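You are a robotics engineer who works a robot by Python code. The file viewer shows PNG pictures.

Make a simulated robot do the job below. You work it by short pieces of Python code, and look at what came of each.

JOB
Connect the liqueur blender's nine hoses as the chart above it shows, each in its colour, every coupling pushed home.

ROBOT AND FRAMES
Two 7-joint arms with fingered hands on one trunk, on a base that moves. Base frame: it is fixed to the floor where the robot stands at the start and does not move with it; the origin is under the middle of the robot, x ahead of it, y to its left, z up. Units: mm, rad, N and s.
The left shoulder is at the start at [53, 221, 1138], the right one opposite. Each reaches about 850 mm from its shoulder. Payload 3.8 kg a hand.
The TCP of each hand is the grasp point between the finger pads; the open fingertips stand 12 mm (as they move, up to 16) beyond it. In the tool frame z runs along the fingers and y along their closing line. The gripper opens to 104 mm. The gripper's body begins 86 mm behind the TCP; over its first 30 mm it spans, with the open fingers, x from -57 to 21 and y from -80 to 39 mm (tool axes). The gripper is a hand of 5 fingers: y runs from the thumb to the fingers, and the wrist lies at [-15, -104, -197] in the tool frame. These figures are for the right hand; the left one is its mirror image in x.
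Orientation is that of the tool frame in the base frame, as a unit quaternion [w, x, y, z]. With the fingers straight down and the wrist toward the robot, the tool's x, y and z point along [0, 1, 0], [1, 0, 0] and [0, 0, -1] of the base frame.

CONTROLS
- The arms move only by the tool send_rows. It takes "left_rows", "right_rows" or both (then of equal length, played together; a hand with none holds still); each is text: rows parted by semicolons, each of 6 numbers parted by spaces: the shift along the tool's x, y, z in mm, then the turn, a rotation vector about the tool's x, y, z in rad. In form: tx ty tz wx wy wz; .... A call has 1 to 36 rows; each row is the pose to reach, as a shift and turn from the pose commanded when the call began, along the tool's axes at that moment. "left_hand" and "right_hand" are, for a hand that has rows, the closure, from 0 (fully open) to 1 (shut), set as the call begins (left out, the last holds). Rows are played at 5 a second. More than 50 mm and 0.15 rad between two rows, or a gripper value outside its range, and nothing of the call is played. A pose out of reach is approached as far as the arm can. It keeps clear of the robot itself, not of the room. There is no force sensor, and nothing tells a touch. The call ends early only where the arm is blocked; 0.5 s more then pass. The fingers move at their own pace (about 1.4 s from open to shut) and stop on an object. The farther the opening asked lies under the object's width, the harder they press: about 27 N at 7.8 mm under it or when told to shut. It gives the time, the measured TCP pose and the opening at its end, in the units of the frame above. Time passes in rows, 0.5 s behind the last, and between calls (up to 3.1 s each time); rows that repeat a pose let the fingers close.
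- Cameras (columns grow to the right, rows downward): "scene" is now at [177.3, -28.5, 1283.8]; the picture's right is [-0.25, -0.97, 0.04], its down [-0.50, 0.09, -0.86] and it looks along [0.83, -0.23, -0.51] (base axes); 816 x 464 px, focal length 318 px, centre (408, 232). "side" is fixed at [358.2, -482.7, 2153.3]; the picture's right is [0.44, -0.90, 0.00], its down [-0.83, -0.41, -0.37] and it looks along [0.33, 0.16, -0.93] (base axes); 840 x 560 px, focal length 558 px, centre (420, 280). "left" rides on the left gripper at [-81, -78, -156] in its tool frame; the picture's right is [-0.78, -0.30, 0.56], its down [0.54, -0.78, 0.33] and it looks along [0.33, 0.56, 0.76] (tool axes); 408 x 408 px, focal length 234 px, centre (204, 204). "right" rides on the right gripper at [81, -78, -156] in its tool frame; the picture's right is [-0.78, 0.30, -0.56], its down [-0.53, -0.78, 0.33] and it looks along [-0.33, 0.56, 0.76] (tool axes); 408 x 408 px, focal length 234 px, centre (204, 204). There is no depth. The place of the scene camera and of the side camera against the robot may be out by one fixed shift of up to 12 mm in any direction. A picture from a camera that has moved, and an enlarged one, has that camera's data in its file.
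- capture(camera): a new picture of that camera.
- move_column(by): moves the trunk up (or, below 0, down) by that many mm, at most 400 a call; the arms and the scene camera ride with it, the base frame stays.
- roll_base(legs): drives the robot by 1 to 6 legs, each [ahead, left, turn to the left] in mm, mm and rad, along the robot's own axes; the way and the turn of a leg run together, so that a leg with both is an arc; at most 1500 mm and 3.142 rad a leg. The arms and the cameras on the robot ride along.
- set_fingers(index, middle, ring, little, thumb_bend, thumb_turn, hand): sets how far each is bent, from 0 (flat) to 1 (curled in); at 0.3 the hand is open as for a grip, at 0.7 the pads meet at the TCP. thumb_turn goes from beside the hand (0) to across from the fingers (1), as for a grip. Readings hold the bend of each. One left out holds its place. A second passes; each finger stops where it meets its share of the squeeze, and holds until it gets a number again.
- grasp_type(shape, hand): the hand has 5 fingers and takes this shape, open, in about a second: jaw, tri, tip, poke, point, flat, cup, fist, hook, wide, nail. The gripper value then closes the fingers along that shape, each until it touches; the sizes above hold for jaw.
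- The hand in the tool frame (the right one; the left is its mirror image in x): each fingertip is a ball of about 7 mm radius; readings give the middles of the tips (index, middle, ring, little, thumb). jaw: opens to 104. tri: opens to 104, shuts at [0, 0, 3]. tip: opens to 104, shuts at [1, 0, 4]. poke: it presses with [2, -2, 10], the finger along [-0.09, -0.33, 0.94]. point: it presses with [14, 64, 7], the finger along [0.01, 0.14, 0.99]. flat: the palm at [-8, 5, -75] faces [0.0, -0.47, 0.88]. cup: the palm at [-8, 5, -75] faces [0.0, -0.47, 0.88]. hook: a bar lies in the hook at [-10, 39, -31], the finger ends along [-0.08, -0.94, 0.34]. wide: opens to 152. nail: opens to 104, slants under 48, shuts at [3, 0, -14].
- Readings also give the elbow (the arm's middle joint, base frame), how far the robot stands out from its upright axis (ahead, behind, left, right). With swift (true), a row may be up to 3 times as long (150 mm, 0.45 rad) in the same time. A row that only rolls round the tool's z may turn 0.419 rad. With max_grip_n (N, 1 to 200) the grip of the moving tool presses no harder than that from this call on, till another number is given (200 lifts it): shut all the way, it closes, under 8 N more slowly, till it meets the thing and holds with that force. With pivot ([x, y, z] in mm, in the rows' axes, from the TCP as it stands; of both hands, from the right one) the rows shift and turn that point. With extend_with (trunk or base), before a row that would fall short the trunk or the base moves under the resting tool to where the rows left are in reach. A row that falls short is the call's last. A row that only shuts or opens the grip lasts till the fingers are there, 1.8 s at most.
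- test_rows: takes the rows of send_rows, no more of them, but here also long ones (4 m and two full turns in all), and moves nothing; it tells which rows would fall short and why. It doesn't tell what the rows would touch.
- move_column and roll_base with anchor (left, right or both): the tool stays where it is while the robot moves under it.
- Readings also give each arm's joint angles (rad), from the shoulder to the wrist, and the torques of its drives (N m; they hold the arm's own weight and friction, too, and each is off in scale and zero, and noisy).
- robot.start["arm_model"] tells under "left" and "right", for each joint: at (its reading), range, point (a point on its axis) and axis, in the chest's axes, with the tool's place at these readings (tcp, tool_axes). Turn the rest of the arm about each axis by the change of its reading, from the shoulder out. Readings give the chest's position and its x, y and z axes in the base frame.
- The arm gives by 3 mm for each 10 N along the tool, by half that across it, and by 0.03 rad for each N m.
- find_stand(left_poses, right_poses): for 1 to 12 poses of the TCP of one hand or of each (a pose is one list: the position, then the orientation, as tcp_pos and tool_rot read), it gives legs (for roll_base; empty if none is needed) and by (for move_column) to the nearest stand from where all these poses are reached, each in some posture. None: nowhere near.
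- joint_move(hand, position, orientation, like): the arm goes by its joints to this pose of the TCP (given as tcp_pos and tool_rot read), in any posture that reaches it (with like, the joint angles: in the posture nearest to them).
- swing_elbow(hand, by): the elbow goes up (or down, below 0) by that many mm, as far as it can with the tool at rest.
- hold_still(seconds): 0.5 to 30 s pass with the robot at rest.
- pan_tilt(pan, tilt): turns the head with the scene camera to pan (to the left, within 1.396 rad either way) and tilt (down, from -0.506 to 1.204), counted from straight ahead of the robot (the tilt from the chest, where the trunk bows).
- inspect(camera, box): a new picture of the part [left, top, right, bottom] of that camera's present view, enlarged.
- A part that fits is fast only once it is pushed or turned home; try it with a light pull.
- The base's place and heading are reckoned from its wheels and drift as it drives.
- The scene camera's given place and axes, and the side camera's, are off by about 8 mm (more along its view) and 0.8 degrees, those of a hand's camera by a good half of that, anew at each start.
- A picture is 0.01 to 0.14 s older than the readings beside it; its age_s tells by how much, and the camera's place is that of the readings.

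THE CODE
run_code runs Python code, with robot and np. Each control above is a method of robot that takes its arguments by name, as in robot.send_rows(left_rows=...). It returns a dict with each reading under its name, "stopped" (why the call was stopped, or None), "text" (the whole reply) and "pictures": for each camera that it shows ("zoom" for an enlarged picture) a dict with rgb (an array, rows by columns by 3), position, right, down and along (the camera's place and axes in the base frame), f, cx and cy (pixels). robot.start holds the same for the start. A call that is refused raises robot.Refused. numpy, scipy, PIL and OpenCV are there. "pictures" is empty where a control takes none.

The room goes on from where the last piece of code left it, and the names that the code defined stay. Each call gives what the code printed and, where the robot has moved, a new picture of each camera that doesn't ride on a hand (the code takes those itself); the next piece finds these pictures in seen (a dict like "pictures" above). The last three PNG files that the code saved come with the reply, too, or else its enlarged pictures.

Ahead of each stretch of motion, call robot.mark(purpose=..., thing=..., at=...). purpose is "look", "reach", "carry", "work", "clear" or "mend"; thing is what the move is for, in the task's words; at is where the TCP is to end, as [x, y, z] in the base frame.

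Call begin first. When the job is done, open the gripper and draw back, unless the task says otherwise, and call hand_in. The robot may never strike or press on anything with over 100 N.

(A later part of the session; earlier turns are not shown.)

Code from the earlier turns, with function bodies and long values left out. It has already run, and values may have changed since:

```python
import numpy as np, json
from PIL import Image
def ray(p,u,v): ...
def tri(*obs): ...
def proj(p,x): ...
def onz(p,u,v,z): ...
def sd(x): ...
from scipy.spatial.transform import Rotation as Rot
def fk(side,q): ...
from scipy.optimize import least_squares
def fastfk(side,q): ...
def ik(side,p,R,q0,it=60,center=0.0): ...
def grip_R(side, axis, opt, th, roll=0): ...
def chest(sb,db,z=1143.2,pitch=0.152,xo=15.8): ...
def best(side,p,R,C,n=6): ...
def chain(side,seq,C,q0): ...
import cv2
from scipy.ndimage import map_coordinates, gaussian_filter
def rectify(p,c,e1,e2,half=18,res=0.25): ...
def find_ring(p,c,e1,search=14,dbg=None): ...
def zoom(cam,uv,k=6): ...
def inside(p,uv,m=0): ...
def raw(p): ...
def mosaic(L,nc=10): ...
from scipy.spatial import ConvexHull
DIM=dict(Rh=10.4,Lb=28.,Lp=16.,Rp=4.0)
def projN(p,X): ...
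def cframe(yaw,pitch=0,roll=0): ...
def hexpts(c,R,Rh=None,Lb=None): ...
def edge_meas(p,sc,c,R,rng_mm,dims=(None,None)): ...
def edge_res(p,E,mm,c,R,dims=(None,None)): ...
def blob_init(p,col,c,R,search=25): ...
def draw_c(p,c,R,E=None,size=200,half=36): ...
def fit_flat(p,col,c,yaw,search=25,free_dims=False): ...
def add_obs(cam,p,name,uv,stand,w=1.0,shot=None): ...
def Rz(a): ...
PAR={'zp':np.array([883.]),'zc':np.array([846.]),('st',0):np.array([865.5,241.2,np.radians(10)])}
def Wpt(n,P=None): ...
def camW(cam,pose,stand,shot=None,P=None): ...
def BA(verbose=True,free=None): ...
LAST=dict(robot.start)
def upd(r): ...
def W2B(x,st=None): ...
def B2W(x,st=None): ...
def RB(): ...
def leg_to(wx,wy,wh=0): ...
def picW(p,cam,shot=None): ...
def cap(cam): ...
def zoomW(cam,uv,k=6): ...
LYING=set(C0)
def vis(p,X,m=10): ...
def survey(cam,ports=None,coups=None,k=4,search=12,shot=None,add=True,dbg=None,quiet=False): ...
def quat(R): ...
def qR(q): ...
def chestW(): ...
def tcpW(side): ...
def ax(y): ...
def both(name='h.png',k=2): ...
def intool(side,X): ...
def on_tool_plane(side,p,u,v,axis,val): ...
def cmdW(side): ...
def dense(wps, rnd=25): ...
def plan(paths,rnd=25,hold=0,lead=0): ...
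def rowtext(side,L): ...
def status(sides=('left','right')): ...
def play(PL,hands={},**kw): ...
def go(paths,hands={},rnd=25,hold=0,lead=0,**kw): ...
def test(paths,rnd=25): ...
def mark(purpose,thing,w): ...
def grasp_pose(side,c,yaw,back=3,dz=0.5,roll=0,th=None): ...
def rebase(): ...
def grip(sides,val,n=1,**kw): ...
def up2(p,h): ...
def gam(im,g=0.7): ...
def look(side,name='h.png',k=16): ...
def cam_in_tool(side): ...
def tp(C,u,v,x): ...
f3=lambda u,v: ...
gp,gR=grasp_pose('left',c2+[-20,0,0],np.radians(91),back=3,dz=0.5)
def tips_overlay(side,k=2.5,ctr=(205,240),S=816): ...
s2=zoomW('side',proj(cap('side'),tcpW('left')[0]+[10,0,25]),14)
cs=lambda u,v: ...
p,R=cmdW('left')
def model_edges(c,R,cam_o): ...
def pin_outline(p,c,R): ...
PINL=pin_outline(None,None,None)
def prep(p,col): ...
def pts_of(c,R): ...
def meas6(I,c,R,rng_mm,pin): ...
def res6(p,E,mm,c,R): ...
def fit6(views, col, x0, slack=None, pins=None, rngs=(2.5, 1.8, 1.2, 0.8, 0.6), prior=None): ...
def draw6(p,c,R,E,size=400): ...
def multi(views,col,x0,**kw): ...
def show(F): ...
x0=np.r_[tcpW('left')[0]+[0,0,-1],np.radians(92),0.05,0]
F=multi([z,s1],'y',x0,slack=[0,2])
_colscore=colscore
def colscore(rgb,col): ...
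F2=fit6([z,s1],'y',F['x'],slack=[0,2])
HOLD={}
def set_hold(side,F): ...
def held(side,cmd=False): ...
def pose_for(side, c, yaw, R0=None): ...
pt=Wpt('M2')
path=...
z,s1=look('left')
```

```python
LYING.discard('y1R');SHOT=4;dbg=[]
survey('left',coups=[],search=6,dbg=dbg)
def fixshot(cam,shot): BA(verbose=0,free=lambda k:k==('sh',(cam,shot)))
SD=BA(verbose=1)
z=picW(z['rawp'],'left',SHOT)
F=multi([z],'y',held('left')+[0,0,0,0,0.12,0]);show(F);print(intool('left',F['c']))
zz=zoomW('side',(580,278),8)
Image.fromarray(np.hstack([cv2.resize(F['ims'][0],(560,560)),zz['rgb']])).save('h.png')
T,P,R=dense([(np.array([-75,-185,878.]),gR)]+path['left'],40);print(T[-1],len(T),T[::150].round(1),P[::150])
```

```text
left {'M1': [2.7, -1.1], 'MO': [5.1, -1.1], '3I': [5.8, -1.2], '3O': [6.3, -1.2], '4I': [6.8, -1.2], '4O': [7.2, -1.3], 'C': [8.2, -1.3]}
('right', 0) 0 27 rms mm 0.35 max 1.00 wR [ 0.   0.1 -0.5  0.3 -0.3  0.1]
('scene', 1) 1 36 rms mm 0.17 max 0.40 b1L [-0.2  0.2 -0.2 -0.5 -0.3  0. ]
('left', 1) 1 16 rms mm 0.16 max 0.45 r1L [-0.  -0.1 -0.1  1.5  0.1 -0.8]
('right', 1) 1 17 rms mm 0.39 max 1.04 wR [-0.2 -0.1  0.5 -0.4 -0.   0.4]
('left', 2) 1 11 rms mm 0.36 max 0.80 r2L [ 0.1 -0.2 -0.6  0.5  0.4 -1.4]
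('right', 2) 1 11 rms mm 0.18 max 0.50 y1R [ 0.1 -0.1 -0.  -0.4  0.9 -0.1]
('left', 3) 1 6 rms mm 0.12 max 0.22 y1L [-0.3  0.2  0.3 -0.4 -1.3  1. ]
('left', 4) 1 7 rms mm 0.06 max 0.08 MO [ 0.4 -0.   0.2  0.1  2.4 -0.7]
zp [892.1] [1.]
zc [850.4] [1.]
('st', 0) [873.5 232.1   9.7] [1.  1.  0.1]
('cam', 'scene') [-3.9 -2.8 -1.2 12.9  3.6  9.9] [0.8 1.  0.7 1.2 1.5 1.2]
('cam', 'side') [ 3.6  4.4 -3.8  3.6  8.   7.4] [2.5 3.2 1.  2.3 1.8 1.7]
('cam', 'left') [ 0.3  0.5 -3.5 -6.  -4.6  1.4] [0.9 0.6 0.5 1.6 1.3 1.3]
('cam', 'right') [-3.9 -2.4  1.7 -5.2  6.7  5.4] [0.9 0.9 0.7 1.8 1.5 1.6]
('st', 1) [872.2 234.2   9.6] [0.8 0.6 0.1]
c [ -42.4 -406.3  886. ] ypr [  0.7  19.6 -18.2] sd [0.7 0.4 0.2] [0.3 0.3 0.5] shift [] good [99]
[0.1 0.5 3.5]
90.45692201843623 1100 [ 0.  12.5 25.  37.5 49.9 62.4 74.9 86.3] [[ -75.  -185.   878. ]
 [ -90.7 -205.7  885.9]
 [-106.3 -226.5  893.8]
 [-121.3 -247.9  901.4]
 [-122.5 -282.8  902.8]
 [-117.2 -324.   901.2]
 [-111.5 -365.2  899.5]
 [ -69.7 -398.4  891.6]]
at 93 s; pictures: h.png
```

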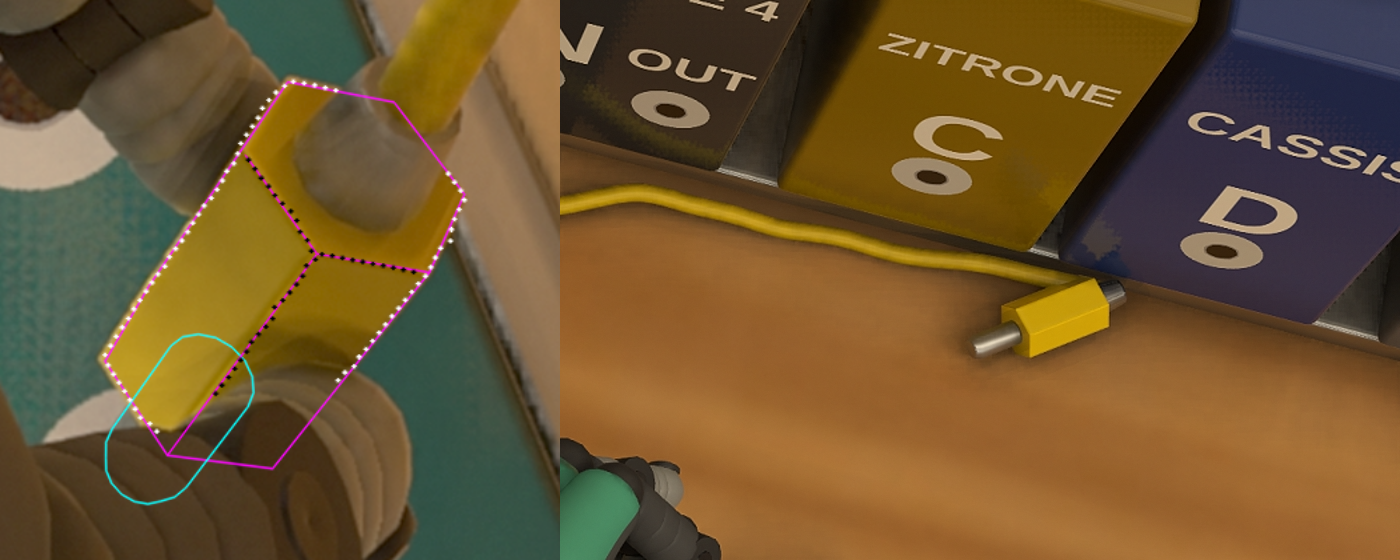

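```python
_dense=dense
def dense(wps,rnd=25): return _dense([tuple(w[:2])+((float(w[2]),) if len(w)>2 else ()) for w in wps],rnd)
print(dense([(np.array([-75,-185,878.]),gR)]+path['left'],40)[0][-1])
def multi(views,col,x0,starts=None,**kw):
    out=[]
    for dy,dp,dr in starts or [(0,0,0),(0,0.12,0),(0,0,0.3),(0,0,-0.3),(0.1,0,0),(-0.1,0,0),(-0.1,0.1,-0.15),(0,-0.1,0)]:
        try: out.append(fit6(views,col,np.array(x0)+[0,0,0,dy,dp,dr],**kw))
        except Exception as ex: print(ex)
    return max(out,key=lambda F:sum(F['good']))
z=picW(zoom('left',(205,246),6),'left',SHOT)
F=multi([z],'y',F['x'],rngs=(2.5,2,1.5,1.2,0.8,0.6));show(F);print(intool('left',F['c']))
F=multi([z],'y',F['x']);show(F);print(intool('left',F['c']))
Image.fromarray(np.hstack([draw6(z,F['c'],F['R'],meas6(prep(z,'y'),F['c'],F['R'],1.0,False)[0],size=816),gam(up2(z,816))])).save('h.png')
```

```text
20.005818444384822
c [ -43.5 -405.4  886.1] ypr [  0.7  19.7 -16.7] sd [0.6 0.3 0.2] [0.3 0.3 0.4] shift [] good [95]
[-0.6 -0.3  2.6]
c [ -43.5 -405.4  886.1] ypr [  0.7  19.7 -16.7] sd [0.6 0.3 0.2] [0.3 0.3 0.4] shift [] good [95]
[-0.7 -0.3  2.6]
at 95 s; pictures: h.png
```

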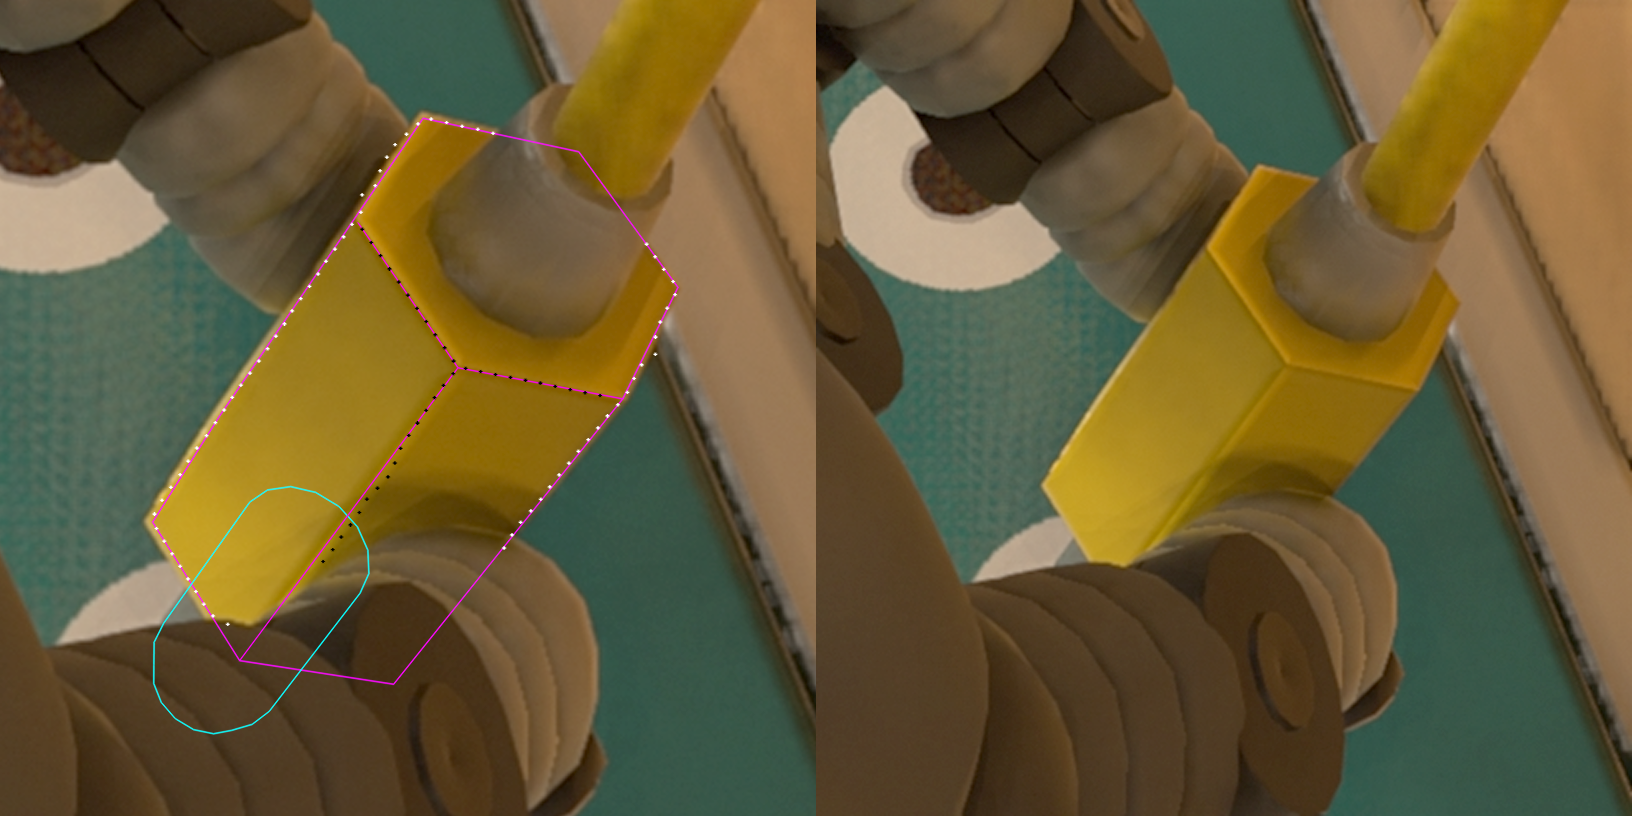

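```python
set_hold('left',F);pt=Wpt('M2');al=F['x'][4];print(pt)
def delta_pose(side,c_new,c_now,dyaw=0):
    p,R=cmdW(side);Q=Rz(dyaw);return np.asarray(c_new,float)+Q@(p-c_now),Q@R
cn=F['c'];dv=np.array([np.cos(al),0,np.sin(al)]);dyw=-F['x'][3]
w1=delta_pose('left',pt+[-7,0,-0.5]-26*dv,cn,dyw);w2=delta_pose('left',pt+[0.5,0,0]-26*dv,cn,dyw)
mark('work','first yellow hose, left coupling into M2',w2[0])
r=go({'left':[(*w1,8),(*w2,3)]},rnd=2);print(LAST['left_fingertips'])
def measure(side,col,x0=None,ports=None,starts=None,k=6):
    global SHOT
    SHOT+=1;g=survey(side,ports=ports,coups=[],search=5,quiet=True)
    if g: fixshot(side,SHOT)
    z=picW(zoom(side,(204,246),k),side,SHOT);F=multi([z],col,held(side) if x0 is None else x0,starts=starts);F['z']=z;F['ports']=list(g)
    print(side,list(g),np.round(PAR.get(('sh',(side,SHOT)),np.zeros(6))*[1,1,1,1e3,1e3,1e3],1),end=' ');show(F);print('   in tool',intool(side,F['c']));return F
F=measure('left','y');print('centre-port',F['c']-pt,'nose',F['c']+26*F['R'][:,0]-pt)
Image.fromarray(np.hstack([cv2.resize(F['ims'][0],(600,600)),gam(up2(F['z'],600))])).save('h.png')
```

```text
[   0.  -409.4  892.1]
rows 5 clock 96.6
left W [ -25.2 -409.5  884.7] err [ 0.6  1.4 -0.1] mrad [0.1 3.1 3.5] w 16.6 q [1.07, 0.59, -1.12, 1.21, 1.6, -0.58, -1.69] elb [-444. -156. 1070.]
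[[0.0, 14.6, 4.3], [8.0, -2.5, -53.7], [25.1, -6.3, -61.9], [36.1, -7.3, -66.8], [0.2, -13.1, 2.3]]
left ['M1', 'MO', '3I', '3O', '4I', '4O', 'C', 'D', 'F'] [ 0.4  0.6 -0.1 -0.3  0.6 -1.2] c [ -24.5 -410.2  881.9] ypr [  2.9  19.6 -22.1] sd [0.8 0.4 0.2] [0.3 0.3 0.4] shift [] good [89]
   in tool [-1.6  0.6  2.4]
centre-port [-24.5  -0.8 -10.2] nose [-0.1  0.4 -1.5]
at 98 s; pictures: scene, side, h.png
```

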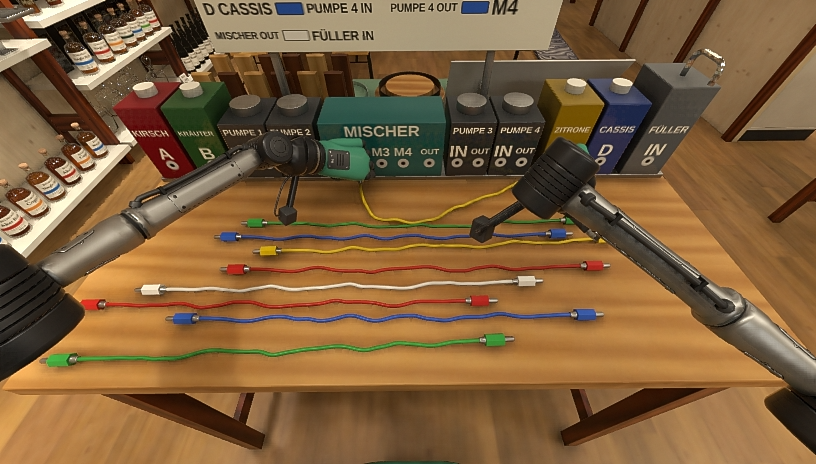

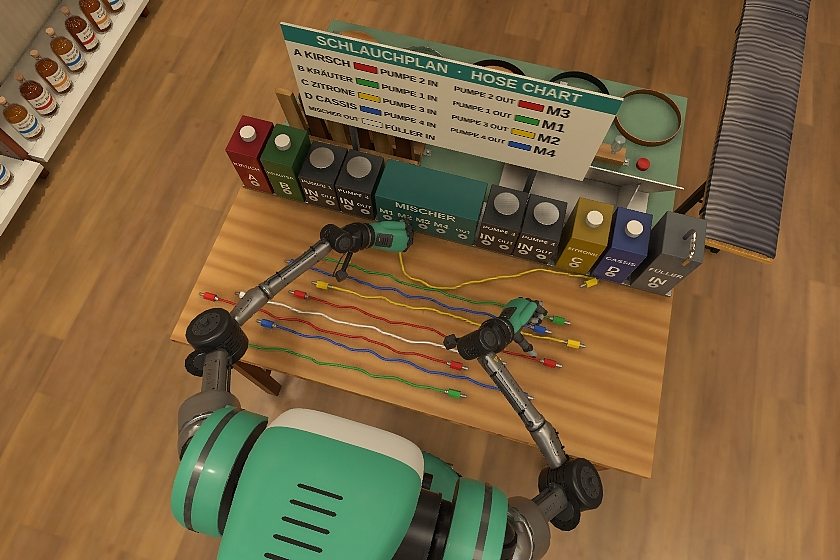

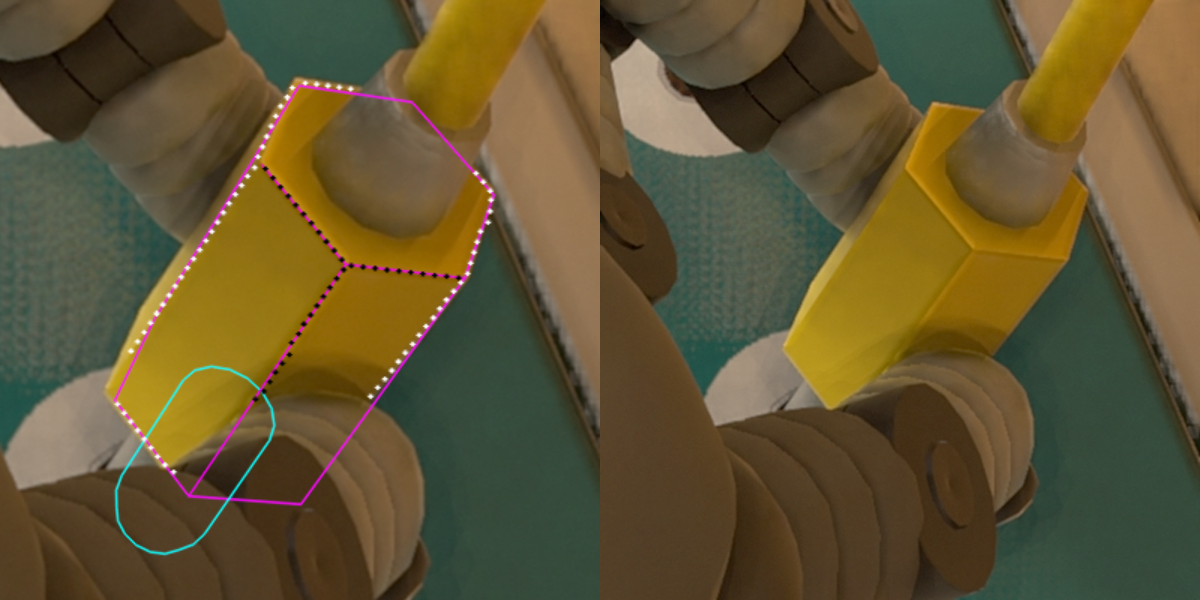

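```python
set_hold('left',F);cn=F['c']+[0,0,0.3]
def cen(nose,al): return pt+[nose-26*np.cos(al),0,-26*np.sin(al)]
ws=[(*delta_pose('left',cen(2,0.17),cn,-0.02),3),(*delta_pose('left',cen(4.5,0),cn,-0.03),3),(*delta_pose('left',cen(12,0),cn,-0.03),3)]
mark('work','first yellow hose, left coupling into M2',ws[-1][0])
r=go({'left':ws},rnd=2);print(LAST['left_fingertips'],LAST['left_joint torques'])
def meas6(I,c,R,rng_mm,pin):
    p=I['p'];uv=projN(p,pts_of(c,R));mm=p['f']/((c-p['position'])@p['along']);cen=uv[:12].mean(0);out=[]
    ed=model_edges(c,R,p['position']);hull=cv2.convexHull(uv[:12].astype('f4'))
    if pin:
        h=ConvexHull(uv[12:]).vertices+12;ed+=[(i,j,'pin') for i,j in zip(h,np.roll(h,-1))];pc=uv[12:].mean(0)
    S=lambda im,P:map_coordinates(im,[P[:,1]-.5,P[:,0]-.5],order=1,mode='nearest')
    for i,j,kind in ed:
        e=uv[j]-uv[i];L=np.linalg.norm(e)
        if L<(0.5 if kind=='pin' else 2)*mm: continue
        n=np.array([e[1],-e[0]])/L
        if n@(uv[i]-(pc if kind=='pin' else cen))<0:n=-n
        k=max(1,int(L/mm/0.8))
        for t in (np.arange(k)+0.5)/k:
            q=uv[i]+t*e;rg=rng_mm*mm;r=np.arange(-rg,rg,0.3);P=q+r[:,None]*n
            if not(inside(p,P[0],6) and inside(p,P[-1],6)):continue
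            if kind=='pin' and cv2.pointPolygonTest(hull,(float(q[0]),float(q[1])),True)>-1.0*mm: continue
            pr=np.stack([S(I['lg'][...,ch],P) for ch in range(3)],1)
            if kind=='sil':
                g=np.gradient(np.exp(pr),axis=0)/0.3;d=np.linalg.norm(g,axis=1)/(np.exp(pr).mean()+10)
                d=d*(np.maximum(S(I['sc'],P-n*(1.5+0.8*mm)),S(I['sc'],P-n*2.5))>0.4)*(S(I['sc'],P+n*(1.5+0.3*mm))<0.3);thr=0.05
            elif kind=='in':
                if S(I['sc'],P).min()<0.4: continue
                d=np.abs(np.gradient(pr.max(1)))/0.3;thr=0.008
            else:
                d=np.linalg.norm(np.gradient(pr-0.6*pr.mean(1,keepdims=True),axis=0),axis=1)/0.3;thr=0.03
            m=d.argmax()
            if d[m]<thr or m<1 or m>len(r)-2: continue
            w=np.clip(d-0.6*d[m],0,None)*(np.abs(r-r[m])<2.5+0.2*mm)
            out.append((i,j,q+n*(w*r).sum()/w.sum(),n,kind))
    return out,mm
x0=held('left');x0[4]=0.02
F=measure('left','y',x0);print('centre-port',F['c']-pt,'nose',F['c']+26*F['R'][:,0]-pt)
Image.fromarray(np.hstack([cv2.resize(F['ims'][0],(600,600)),gam(up2(F['z'],600))])).save('h.png')
```

```text
rows 7 clock 99.9
left W [ -16.4 -409.3  894.4] err [-1.2  0.8 -0.3] mrad [ 1.8 -0.8  3.7] w 15.6 q [1.09, 0.56, -1.09, 1.15, 1.66, -0.63, -1.78] elb [-440. -162. 1074.]
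[[-1.1, 13.4, 3.8], [7.6, -2.3, -58.0], [24.7, -4.9, -64.4], [36.1, -6.0, -70.2], [-0.9, -13.0, 2.2]] [13.54, 1.05, 10.17, 2.53, 0.46, 1.8, -0.34]
left ['M1', 'M4', 'MO', '3I', '3O', '4I', '4O', 'C', 'D', 'F'] [ 0.5  0.5 -0.4  0.7  0.2 -1.7] c [ -25.2 -407.7  893.5] ypr [  1.4  -0.4 -25.5] sd [0.5 0.3 0.1] [0.3 0.2 0.4] shift [] good [97]
   in tool [-6.6 -0.8 -5.9]
centre-port [-25.2   1.7   1.4] nose [0.8 2.3 1.2]
at 101 s; pictures: scene, side, h.png
```

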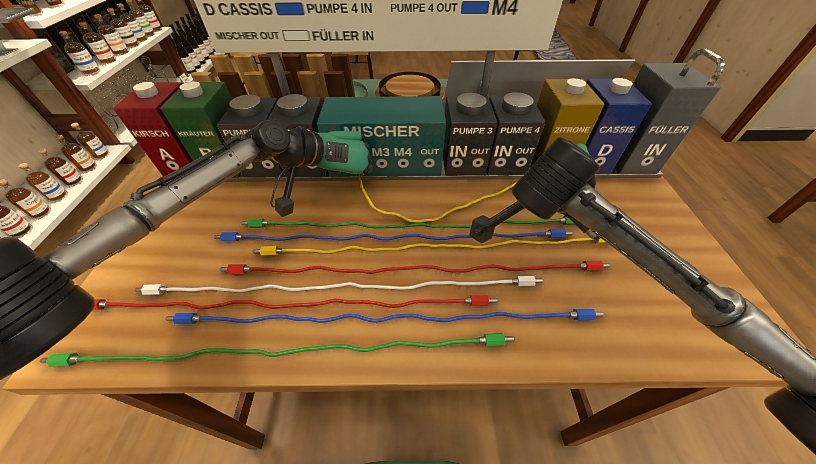

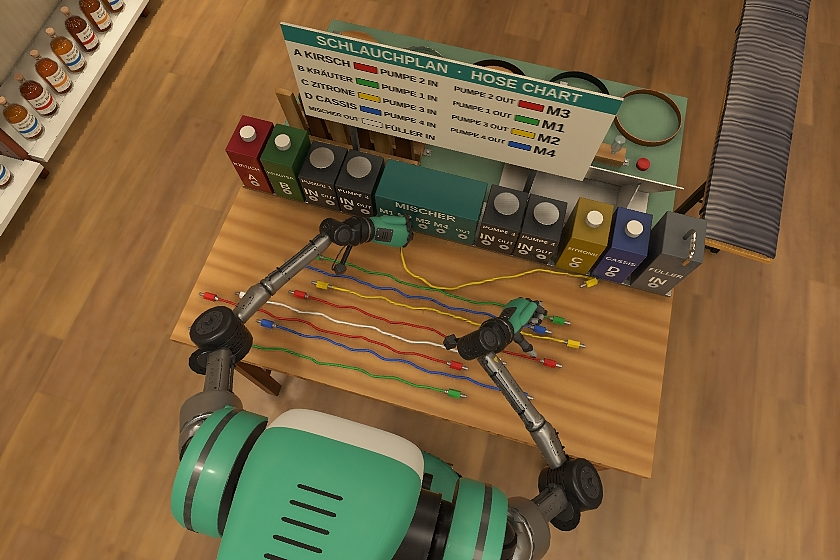

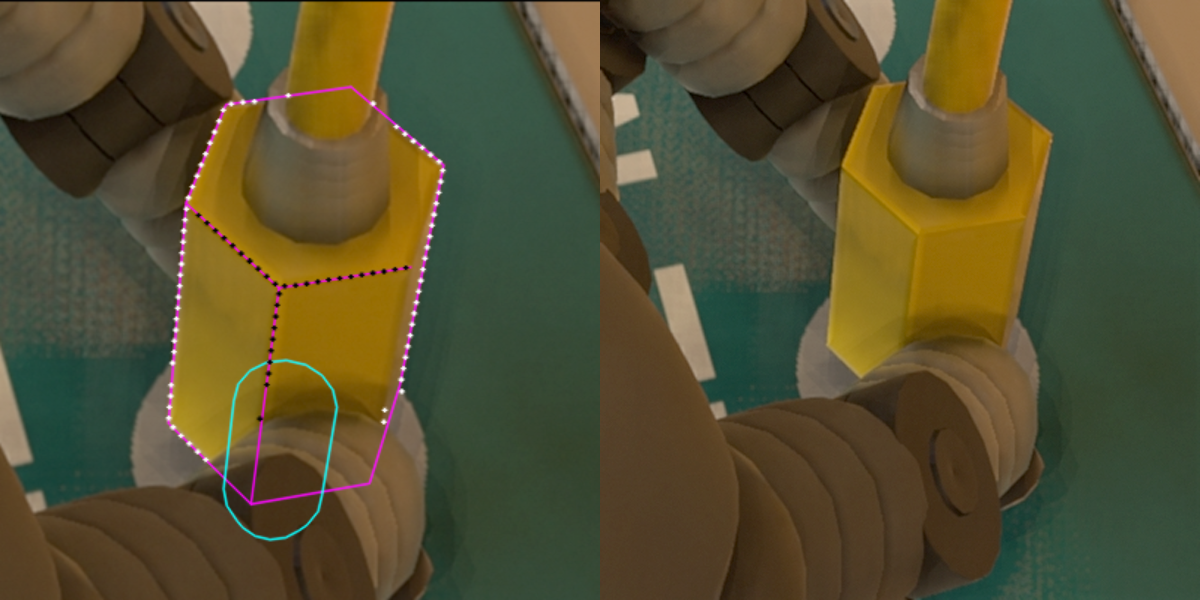

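```python
def on_axis(F,pt):
    # slide the fitted middle along the camera's ray to where it is nearest to the port's axis
    o=F['z']['position'];d=F['c']-o;d/=np.linalg.norm(d);t=((pt-F['c'])[1:]@d[1:])/(d[1:]@d[1:]);return F['c']+t*d-pt
print('on axis',on_axis(F,pt))
p,R=cmdW('left');mark('mend','first yellow hose, left coupling into M2',p+[-13,0,0])
r=go({'left':[(p+[-13,0,0],R,6)]},{'left':1-26/104},lead=3);print(LAST['left_fingertips'],LAST['left_joint torques'])
x0=F['x'].copy();x0[:3]=pt+on_axis(F,pt)
F=measure('left','y',x0);print('centre-port',F['c']-pt,'on axis',on_axis(F,pt))
Image.fromarray(np.hstack([cv2.resize(F['ims'][0],(600,600)),gam(up2(F['z'],600))])).save('h.png')
```

```text
on axis [-22.   -0.2   0.5]
rows 6 clock 103.7
left W [ -28.2 -409.6  894.3] err [ 0.   0.5 -0.4] mrad [ 1.  -0.7  5.6] w 26.2 q [1.07, 0.6, -1.1, 1.23, 1.62, -0.61, -1.72] elb [-448. -149. 1073.]
[[-1.1, 20.4, 3.9], [9.3, -4.2, -47.0], [24.3, -6.7, -55.9], [36.3, -9.1, -61.7], [-0.1, -20.4, 3.2]] [12.31, 1.4, 9.51, 2.74, 0.6, 1.15, -0.11]
left ['M1', 'MO', '3I', '3O', '4I', '4O', 'C', 'D', 'F'] [ 0.4  0.  -0.4  1.3  0.6 -1.3] c [ -25.7 -407.1  893.3] ypr [  0.3  -0.1 -25.9] sd [0.6 0.3 0.2] [0.3 0.2 0.4] shift [] good [95]
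   in tool [ 0.8 -2.7  2.3]
centre-port [-25.7   2.3   1.2] on axis [-21.6  -0.    0.1]
at 105 s; pictures: scene, side, h.png
```

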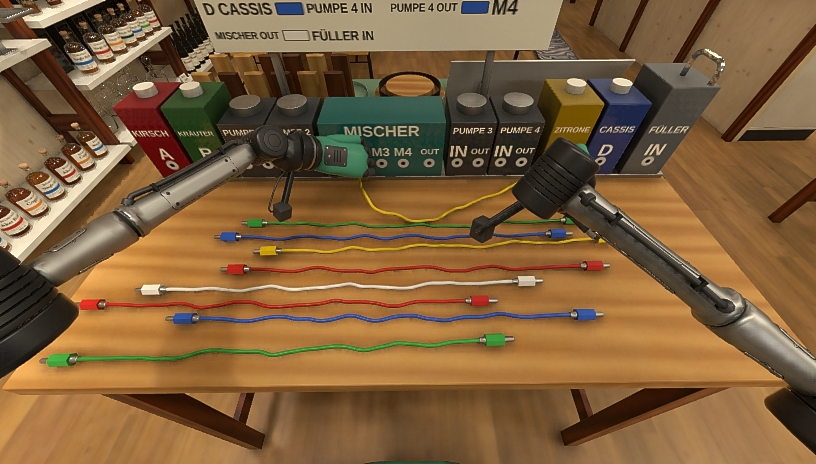

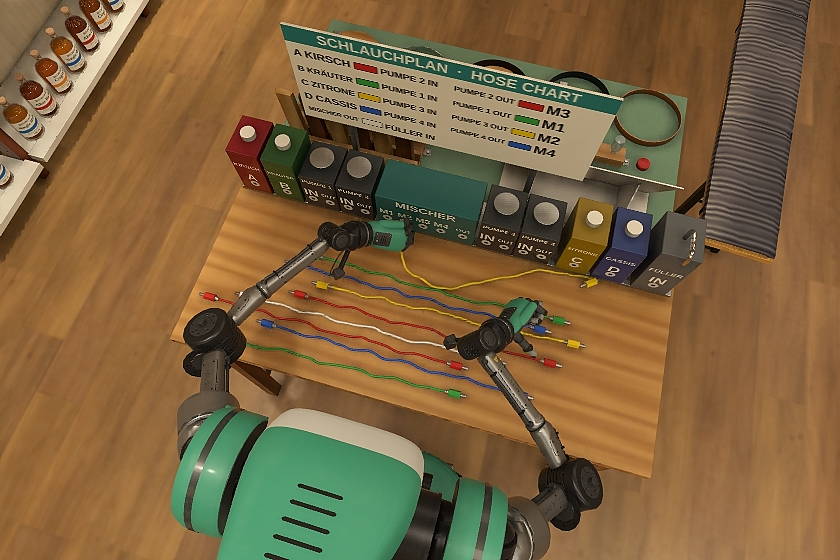

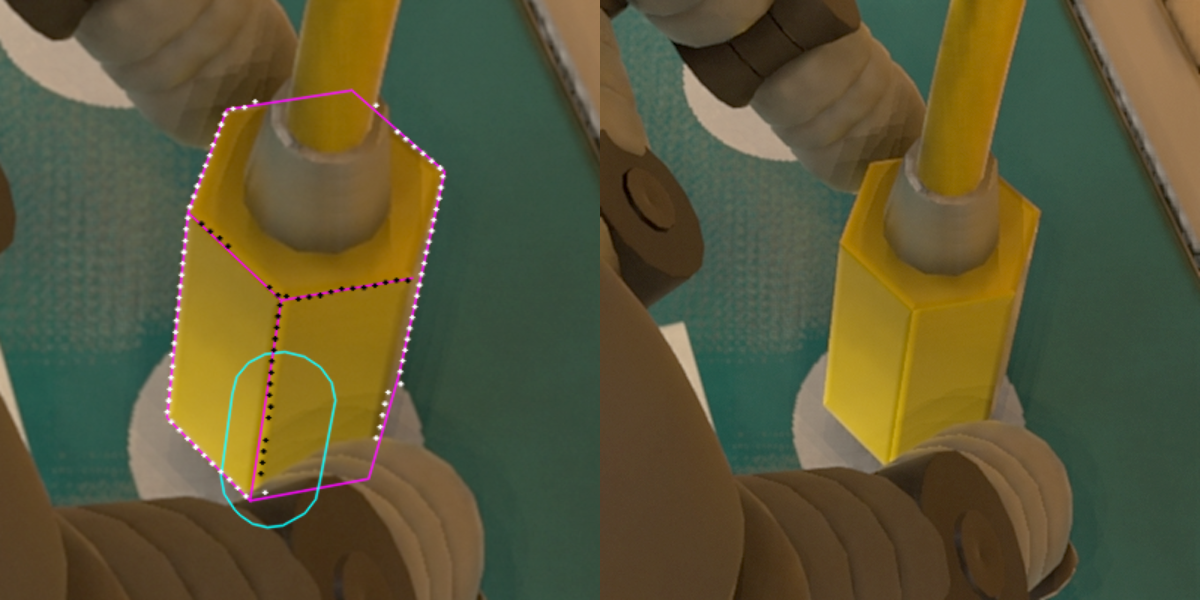

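```python
DIM.update(Rh=9.46,Lb=28.4)
p,R=cmdW('left');mark('work','first yellow hose, left coupling into M2',p+[10,0,0])
r=go({'left':[(p+[10,0,-0.3],R,3)]},{'left':1.0},lead=5,max_grip_n=20);print(LAST['left_fingertips'],LAST['left_joint torques'])
x0=F['x'].copy();x0[:3]=pt+[-16,0,0]
F=measure('left','y',x0);print('centre-port',F['c']-pt,'on axis',on_axis(F,pt))
Image.fromarray(np.hstack([cv2.resize(F['ims'][0],(600,600)),gam(up2(F['z'],600))])).save('h.png')
```

```text
rows 9 clock 108.1
left W [ -24.6 -410.2  894.3] err [-6.3 -0.1 -0.1] mrad [4.5 7.9 0.1] w 12.5 q [1.08, 0.57, -1.09, 1.18, 1.64, -0.63, -1.75] elb [-445. -159. 1070.]
[[-1.6, 13.2, 3.0], [9.1, -2.2, -58.1], [25.3, -4.5, -64.3], [37.6, -5.4, -70.8], [-2.8, -11.4, 3.3]] [15.92, 2.34, 12.98, 1.35, -0.46, 4.72, -0.57]
left ['M1', 'MO', '3I', '3O', '4I', '4O', 'C', 'D', 'F'] [ 0.2 -0.5 -0.6  1.3 -0.  -1.9] c [ -19.9 -410.5  892.2] ypr [  2.6   0.1 -33.9] sd [0.6 0.5 0.2] [0.8 0.4 0.6] shift [] good [72]
   in tool [ 1.7 -0.2  4.8]
centre-port [-19.9  -1.1   0.2] on axis [-21.3  -0.3   0.6]
at 109 s; pictures: scene, side, h.png
```

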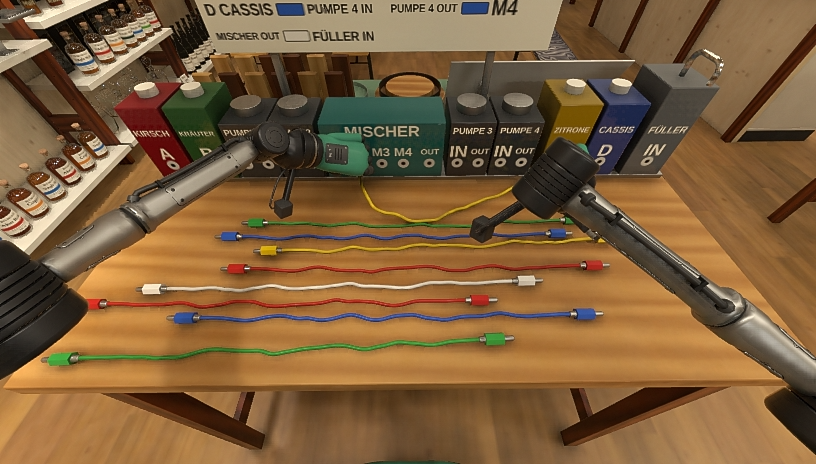

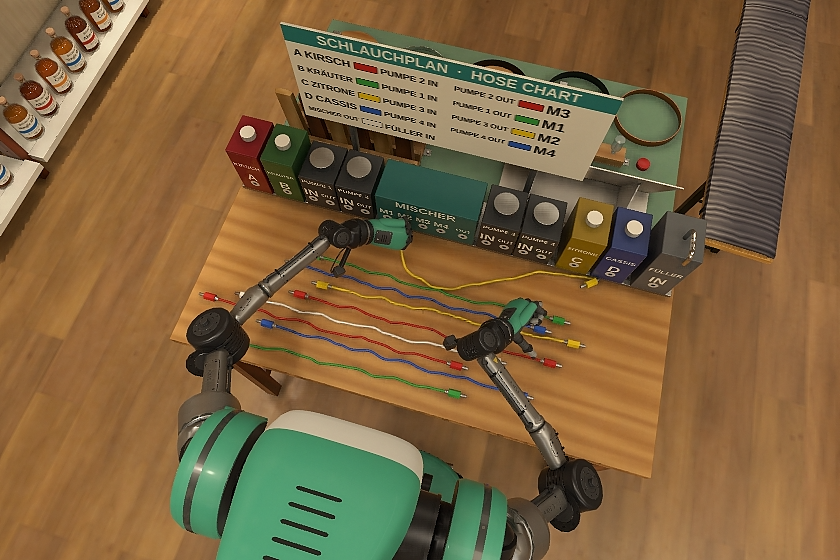

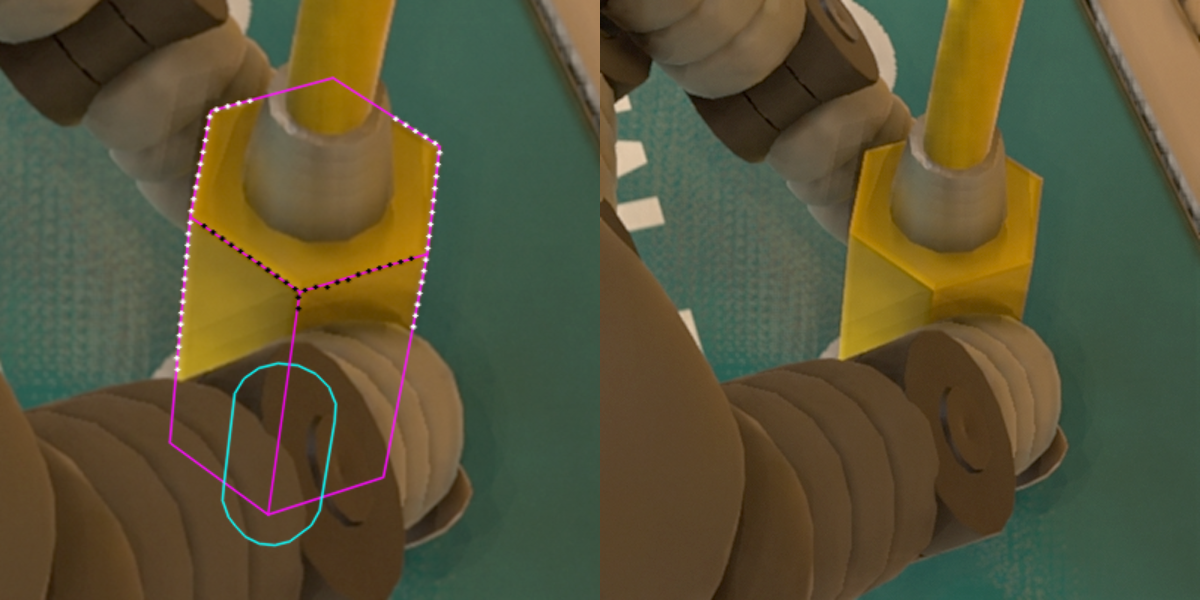

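```python
p,R=cmdW('left');mark('work','first yellow hose, left coupling in M2 (light pull)',p+[-13,0,0])
r=go({'left':[(p+[-13,0,0],R,4)]});print(LAST['left_fingertips'],LAST['left_joint torques'])
x0=F['x'].copy();x0[:3]=pt+[-22,0,0]
F=measure('left','y',x0);print('centre-port',F['c']-pt,'on axis',on_axis(F,pt))
Image.fromarray(np.hstack([cv2.resize(F['ims'][0],(600,600)),gam(up2(F['z'],600))])).save('h.png')
```

```text
rows 4 clock 110.6
left W [ -27.4 -407.7  893.8] err [ 3.8  2.4 -0.6] mrad [ 2.  -0.8  8.2] w 12.0 q [1.06, 0.6, -1.1, 1.24, 1.61, -0.61, -1.71] elb [-450. -149. 1072.]
[[-1.6, 13.2, 3.0], [8.8, -3.7, -58.9], [25.2, -3.4, -65.3], [37.6, -5.4, -70.8], [2.3, -11.9, 3.3]] [12.08, 0.14, 8.87, 3.88, 1.0, 0.6, 0.01]
left ['M1', 'MO', '3I', '3O', '4I', '4O', 'C', 'D', 'F'] [ 0.   0.8 -0.6 -0.2 -1.2  0.7] c [ -21.9 -408.5  892.8] ypr [ -1.4  -0.8 -23.3] sd [0.7 0.6 0.3] [0.8 0.5 0.7] shift [] good [70]
   in tool [3.  0.3 4.8]
centre-port [-21.9   0.9   0.7] on axis [-20.1  -0.1   0.2]
at 112 s; pictures: scene, side, h.png
```

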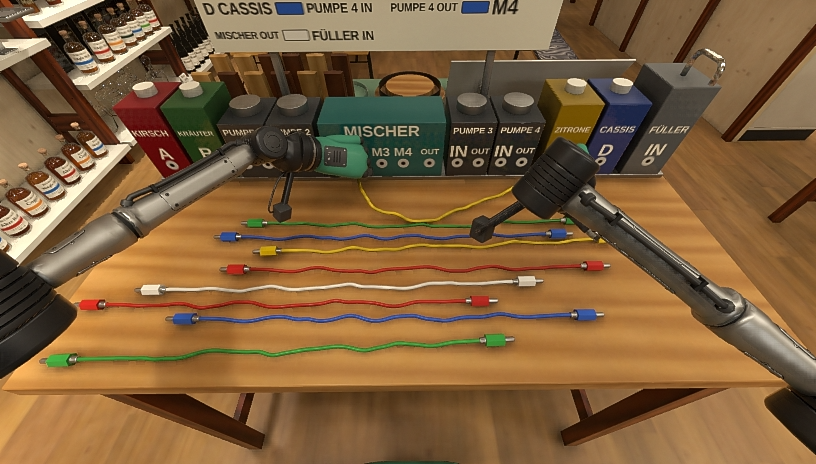

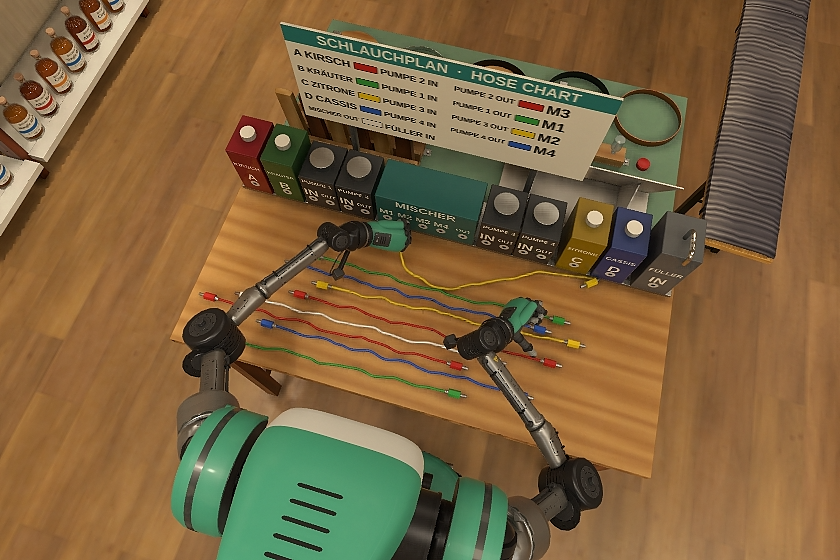

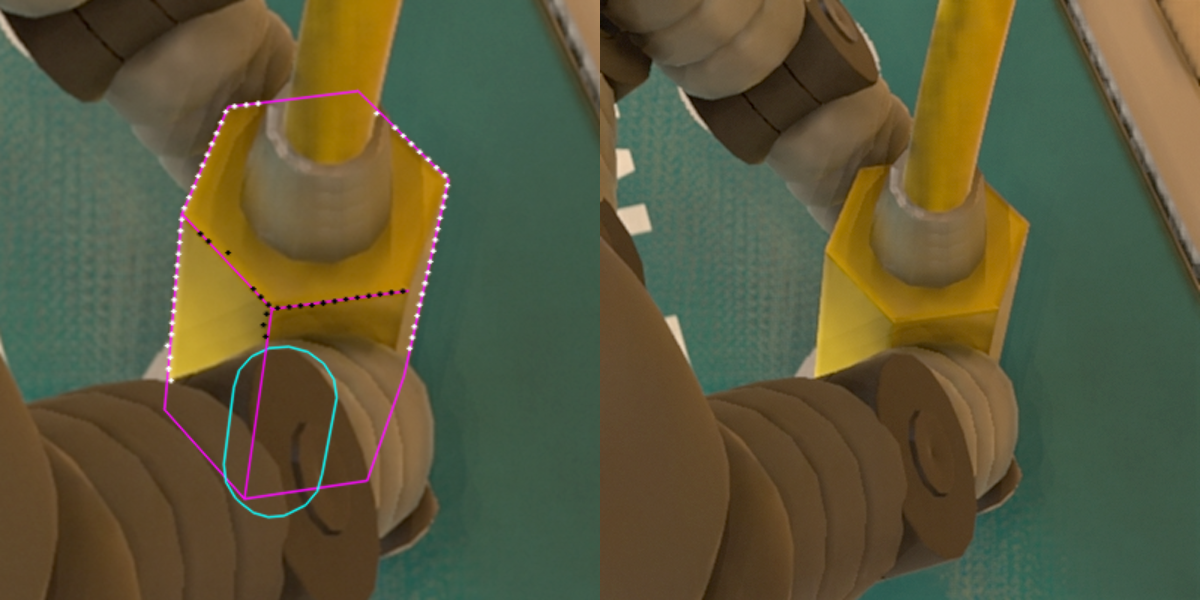

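```python
def force(side,tq,tq0):
    c,Rc=chestW();x,Rt,pts,axs=fastfk(side,LAST[side+'_joint angles']);J=np.cross(axs,x-pts)/1000
    w=1/np.array([1.5,1.5,1,1,.4,.4,.2]);return Rc@np.linalg.lstsq(J*w[:,None],(np.array(tq)-tq0)*w,rcond=None)[0]
TQ0=np.array([12.31,1.4,9.51,2.74,0.6,1.15,-0.11])
print('push',force('left',[15.92,2.34,12.98,1.35,-0.46,4.72,-0.57],TQ0),'pull',force('left',LAST['left_joint torques'],TQ0),'7N',force('left',[13.54,1.05,10.17,2.53,0.46,1.8,-0.34],TQ0))
p,R=cmdW('left');mark('work','first yellow hose, left coupling into M2',p+[20,0,0])
r=go({'left':[(p+[20,0.8,0],R,5)]},{'left':1.0},max_grip_n=26);print(LAST['left_fingertips'],LAST['left_joint torques'],force('left',LAST['left_joint torques'],TQ0))
x0=F['x'].copy();x0[:3]=pt+[-19,0,0]
F=measure('left','y',x0);print('centre-port',F['c']-pt,'on axis',on_axis(F,pt))
Image.fromarray(np.hstack([cv2.resize(F['ims'][0],(600,600)),gam(up2(F['z'],600))])).save('h.png')
```

```text
push [20.8 -3.6 -2. ] pull [-3.9 -1.   0.9] 7N [ 4.5 -1.3 -0.4]
rows 5 clock 113.6
left W [ -19.4 -408.7  894. ] err [-8.1  0.6 -0.4] mrad [ 2.5  6.3 -0.8] w 12.0 q [1.08, 0.55, -1.07, 1.14, 1.65, -0.65, -1.78] elb [-440. -163. 1073.]
[[-1.6, 13.2, 3.0], [8.8, -3.7, -58.9], [25.2, -3.4, -65.3], [37.6, -5.4, -70.8], [-3.0, -11.3, 3.1]] [16.3, 1.37, 12.56, 1.38, -0.39, 4.77, -0.75] [22.8 -4.7 -3.2]
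left ['M1', 'M4', 'MO', '3I', '3O', '4I', '4O', 'C', 'D', 'F'] [ 0.7 -0.1 -0.6  1.1  1.9 -2. ] c [ -14.9 -409.5  892.6] ypr [  1.2  -0.5 -31.2] sd [0.6 0.5 0.2] [0.8 0.4 0.6] shift [] good [75]
   in tool [2.  0.4 4.3]
centre-port [-14.9  -0.2   0.5] on axis [-14.8  -0.2   0.4]
at 115 s; pictures: scene, side, h.png
```

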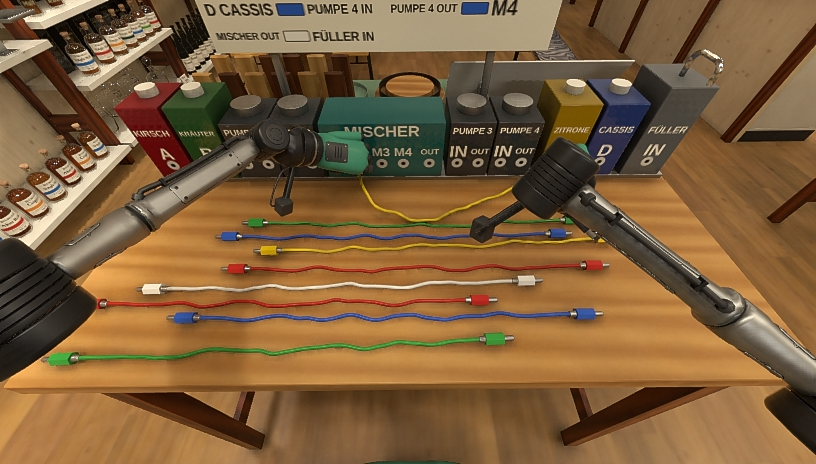

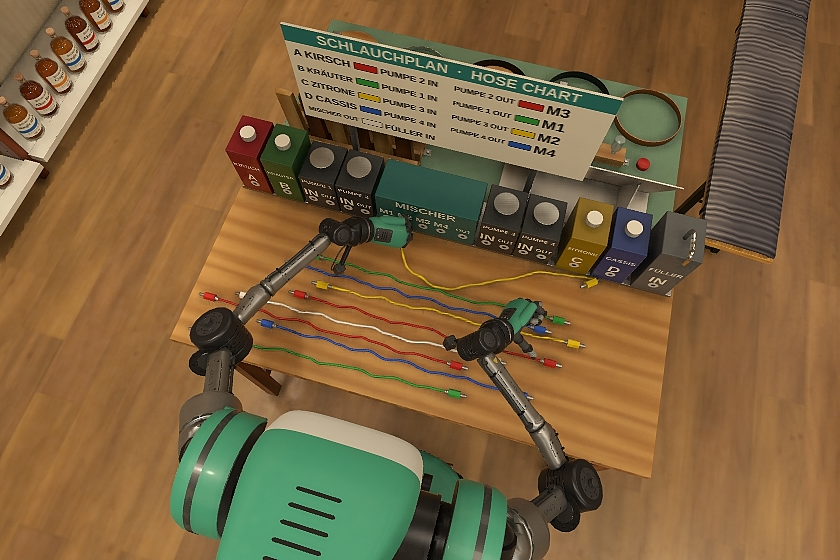

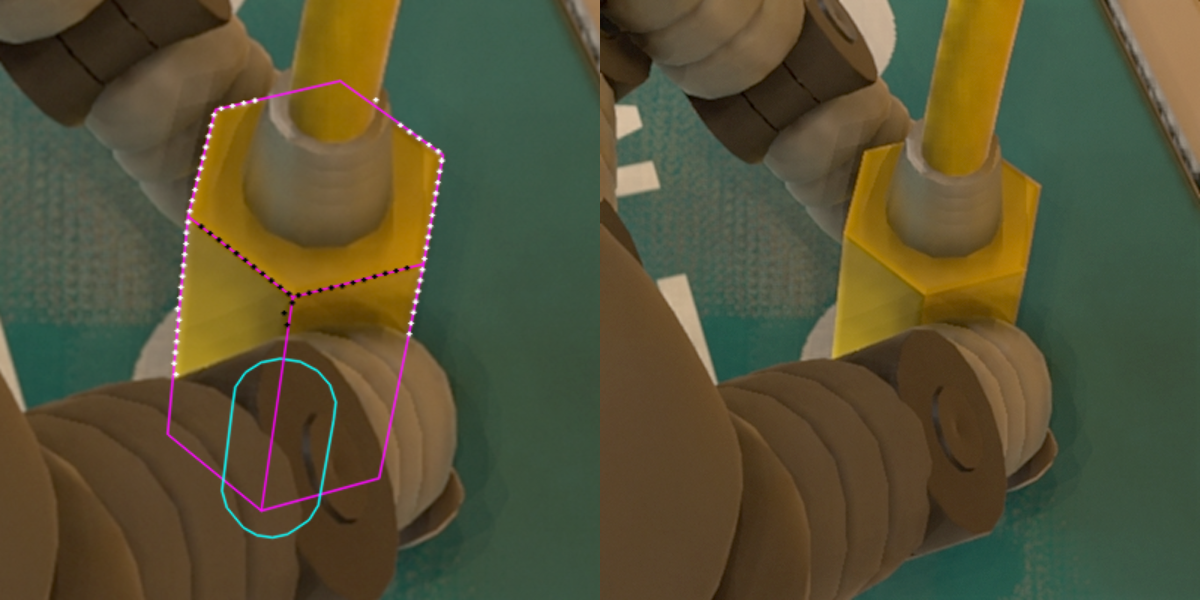

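```python
p,R=cmdW('left');mark('work','first yellow hose, left coupling into M2',p+[3,0,0])
r=go({'left':[(p+[3.5,0,0],R,3)]});print(LAST['left_fingertips'],LAST['left_joint torques'],force('left',LAST['left_joint torques'],TQ0))
x0=F['x'].copy()
F=measure('left','y',x0,starts=[(0,0,0)]);print('centre-port',F['c']-pt,'on axis',on_axis(F,pt))
zz=zoomW('side',(580,278),8)
u=blob_init(zz,'y',np.array([-22,-885,850.]),cframe(2.3),20);c=onz(zz,u[0],u[1],850.4)
FR=multi([zz],'y',np.r_[c,2.3,0,0],pins=[True],prior=np.array([6,6,0.3,.3,.05,.3]));show(FR)
Image.fromarray(np.hstack([cv2.resize(F['ims'][0],(560,560)),cv2.resize(FR['ims'][0],(560,560))])).save('h.png')
```

```text
rows 2 clock 116.1
left W [ -16.8 -409.6  895.6] err [-9.  -0.3  1.2] mrad [ 4.3  7.9 -4.4] w 11.9 q [1.1, 0.55, -1.1, 1.13, 1.68, -0.64, -1.8] elb [-439. -162. 1077.]
[[-1.6, 13.2, 3.0], [8.8, -3.7, -58.9], [25.2, -3.4, -65.3], [37.6, -5.4, -70.8], [-4.8, -10.6, 2.5]] [17.41, 1.07, 13.17, 0.79, -0.58, 6.48, -0.83] [33.2 -7.8 -5.9]
left ['M1', 'M4', 'MO', '3I', '3O', '4I', '4O', 'C', 'F'] [ 0.1  0.4 -0.2 -0.6 -0.9 -0.7] c [ -14.9 -409.3  892.4] ypr [  1.    0.1 -33. ] sd [0.6 0.5 0.2] [0.8 0.4 0.5] shift [] good [74]
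   in tool [-1.1 -0.5  3.5]
centre-port [-14.9   0.1   0.3] on axis [-14.6  -0.1   0.2]
c [ -15.8 -901.   850.4] ypr [128.8   0.5   1.4] sd [0.2 0.1 0.3] [0.2 0.3 0.3] shift [] good [180]
at 118 s; pictures: scene, side, h.png
```

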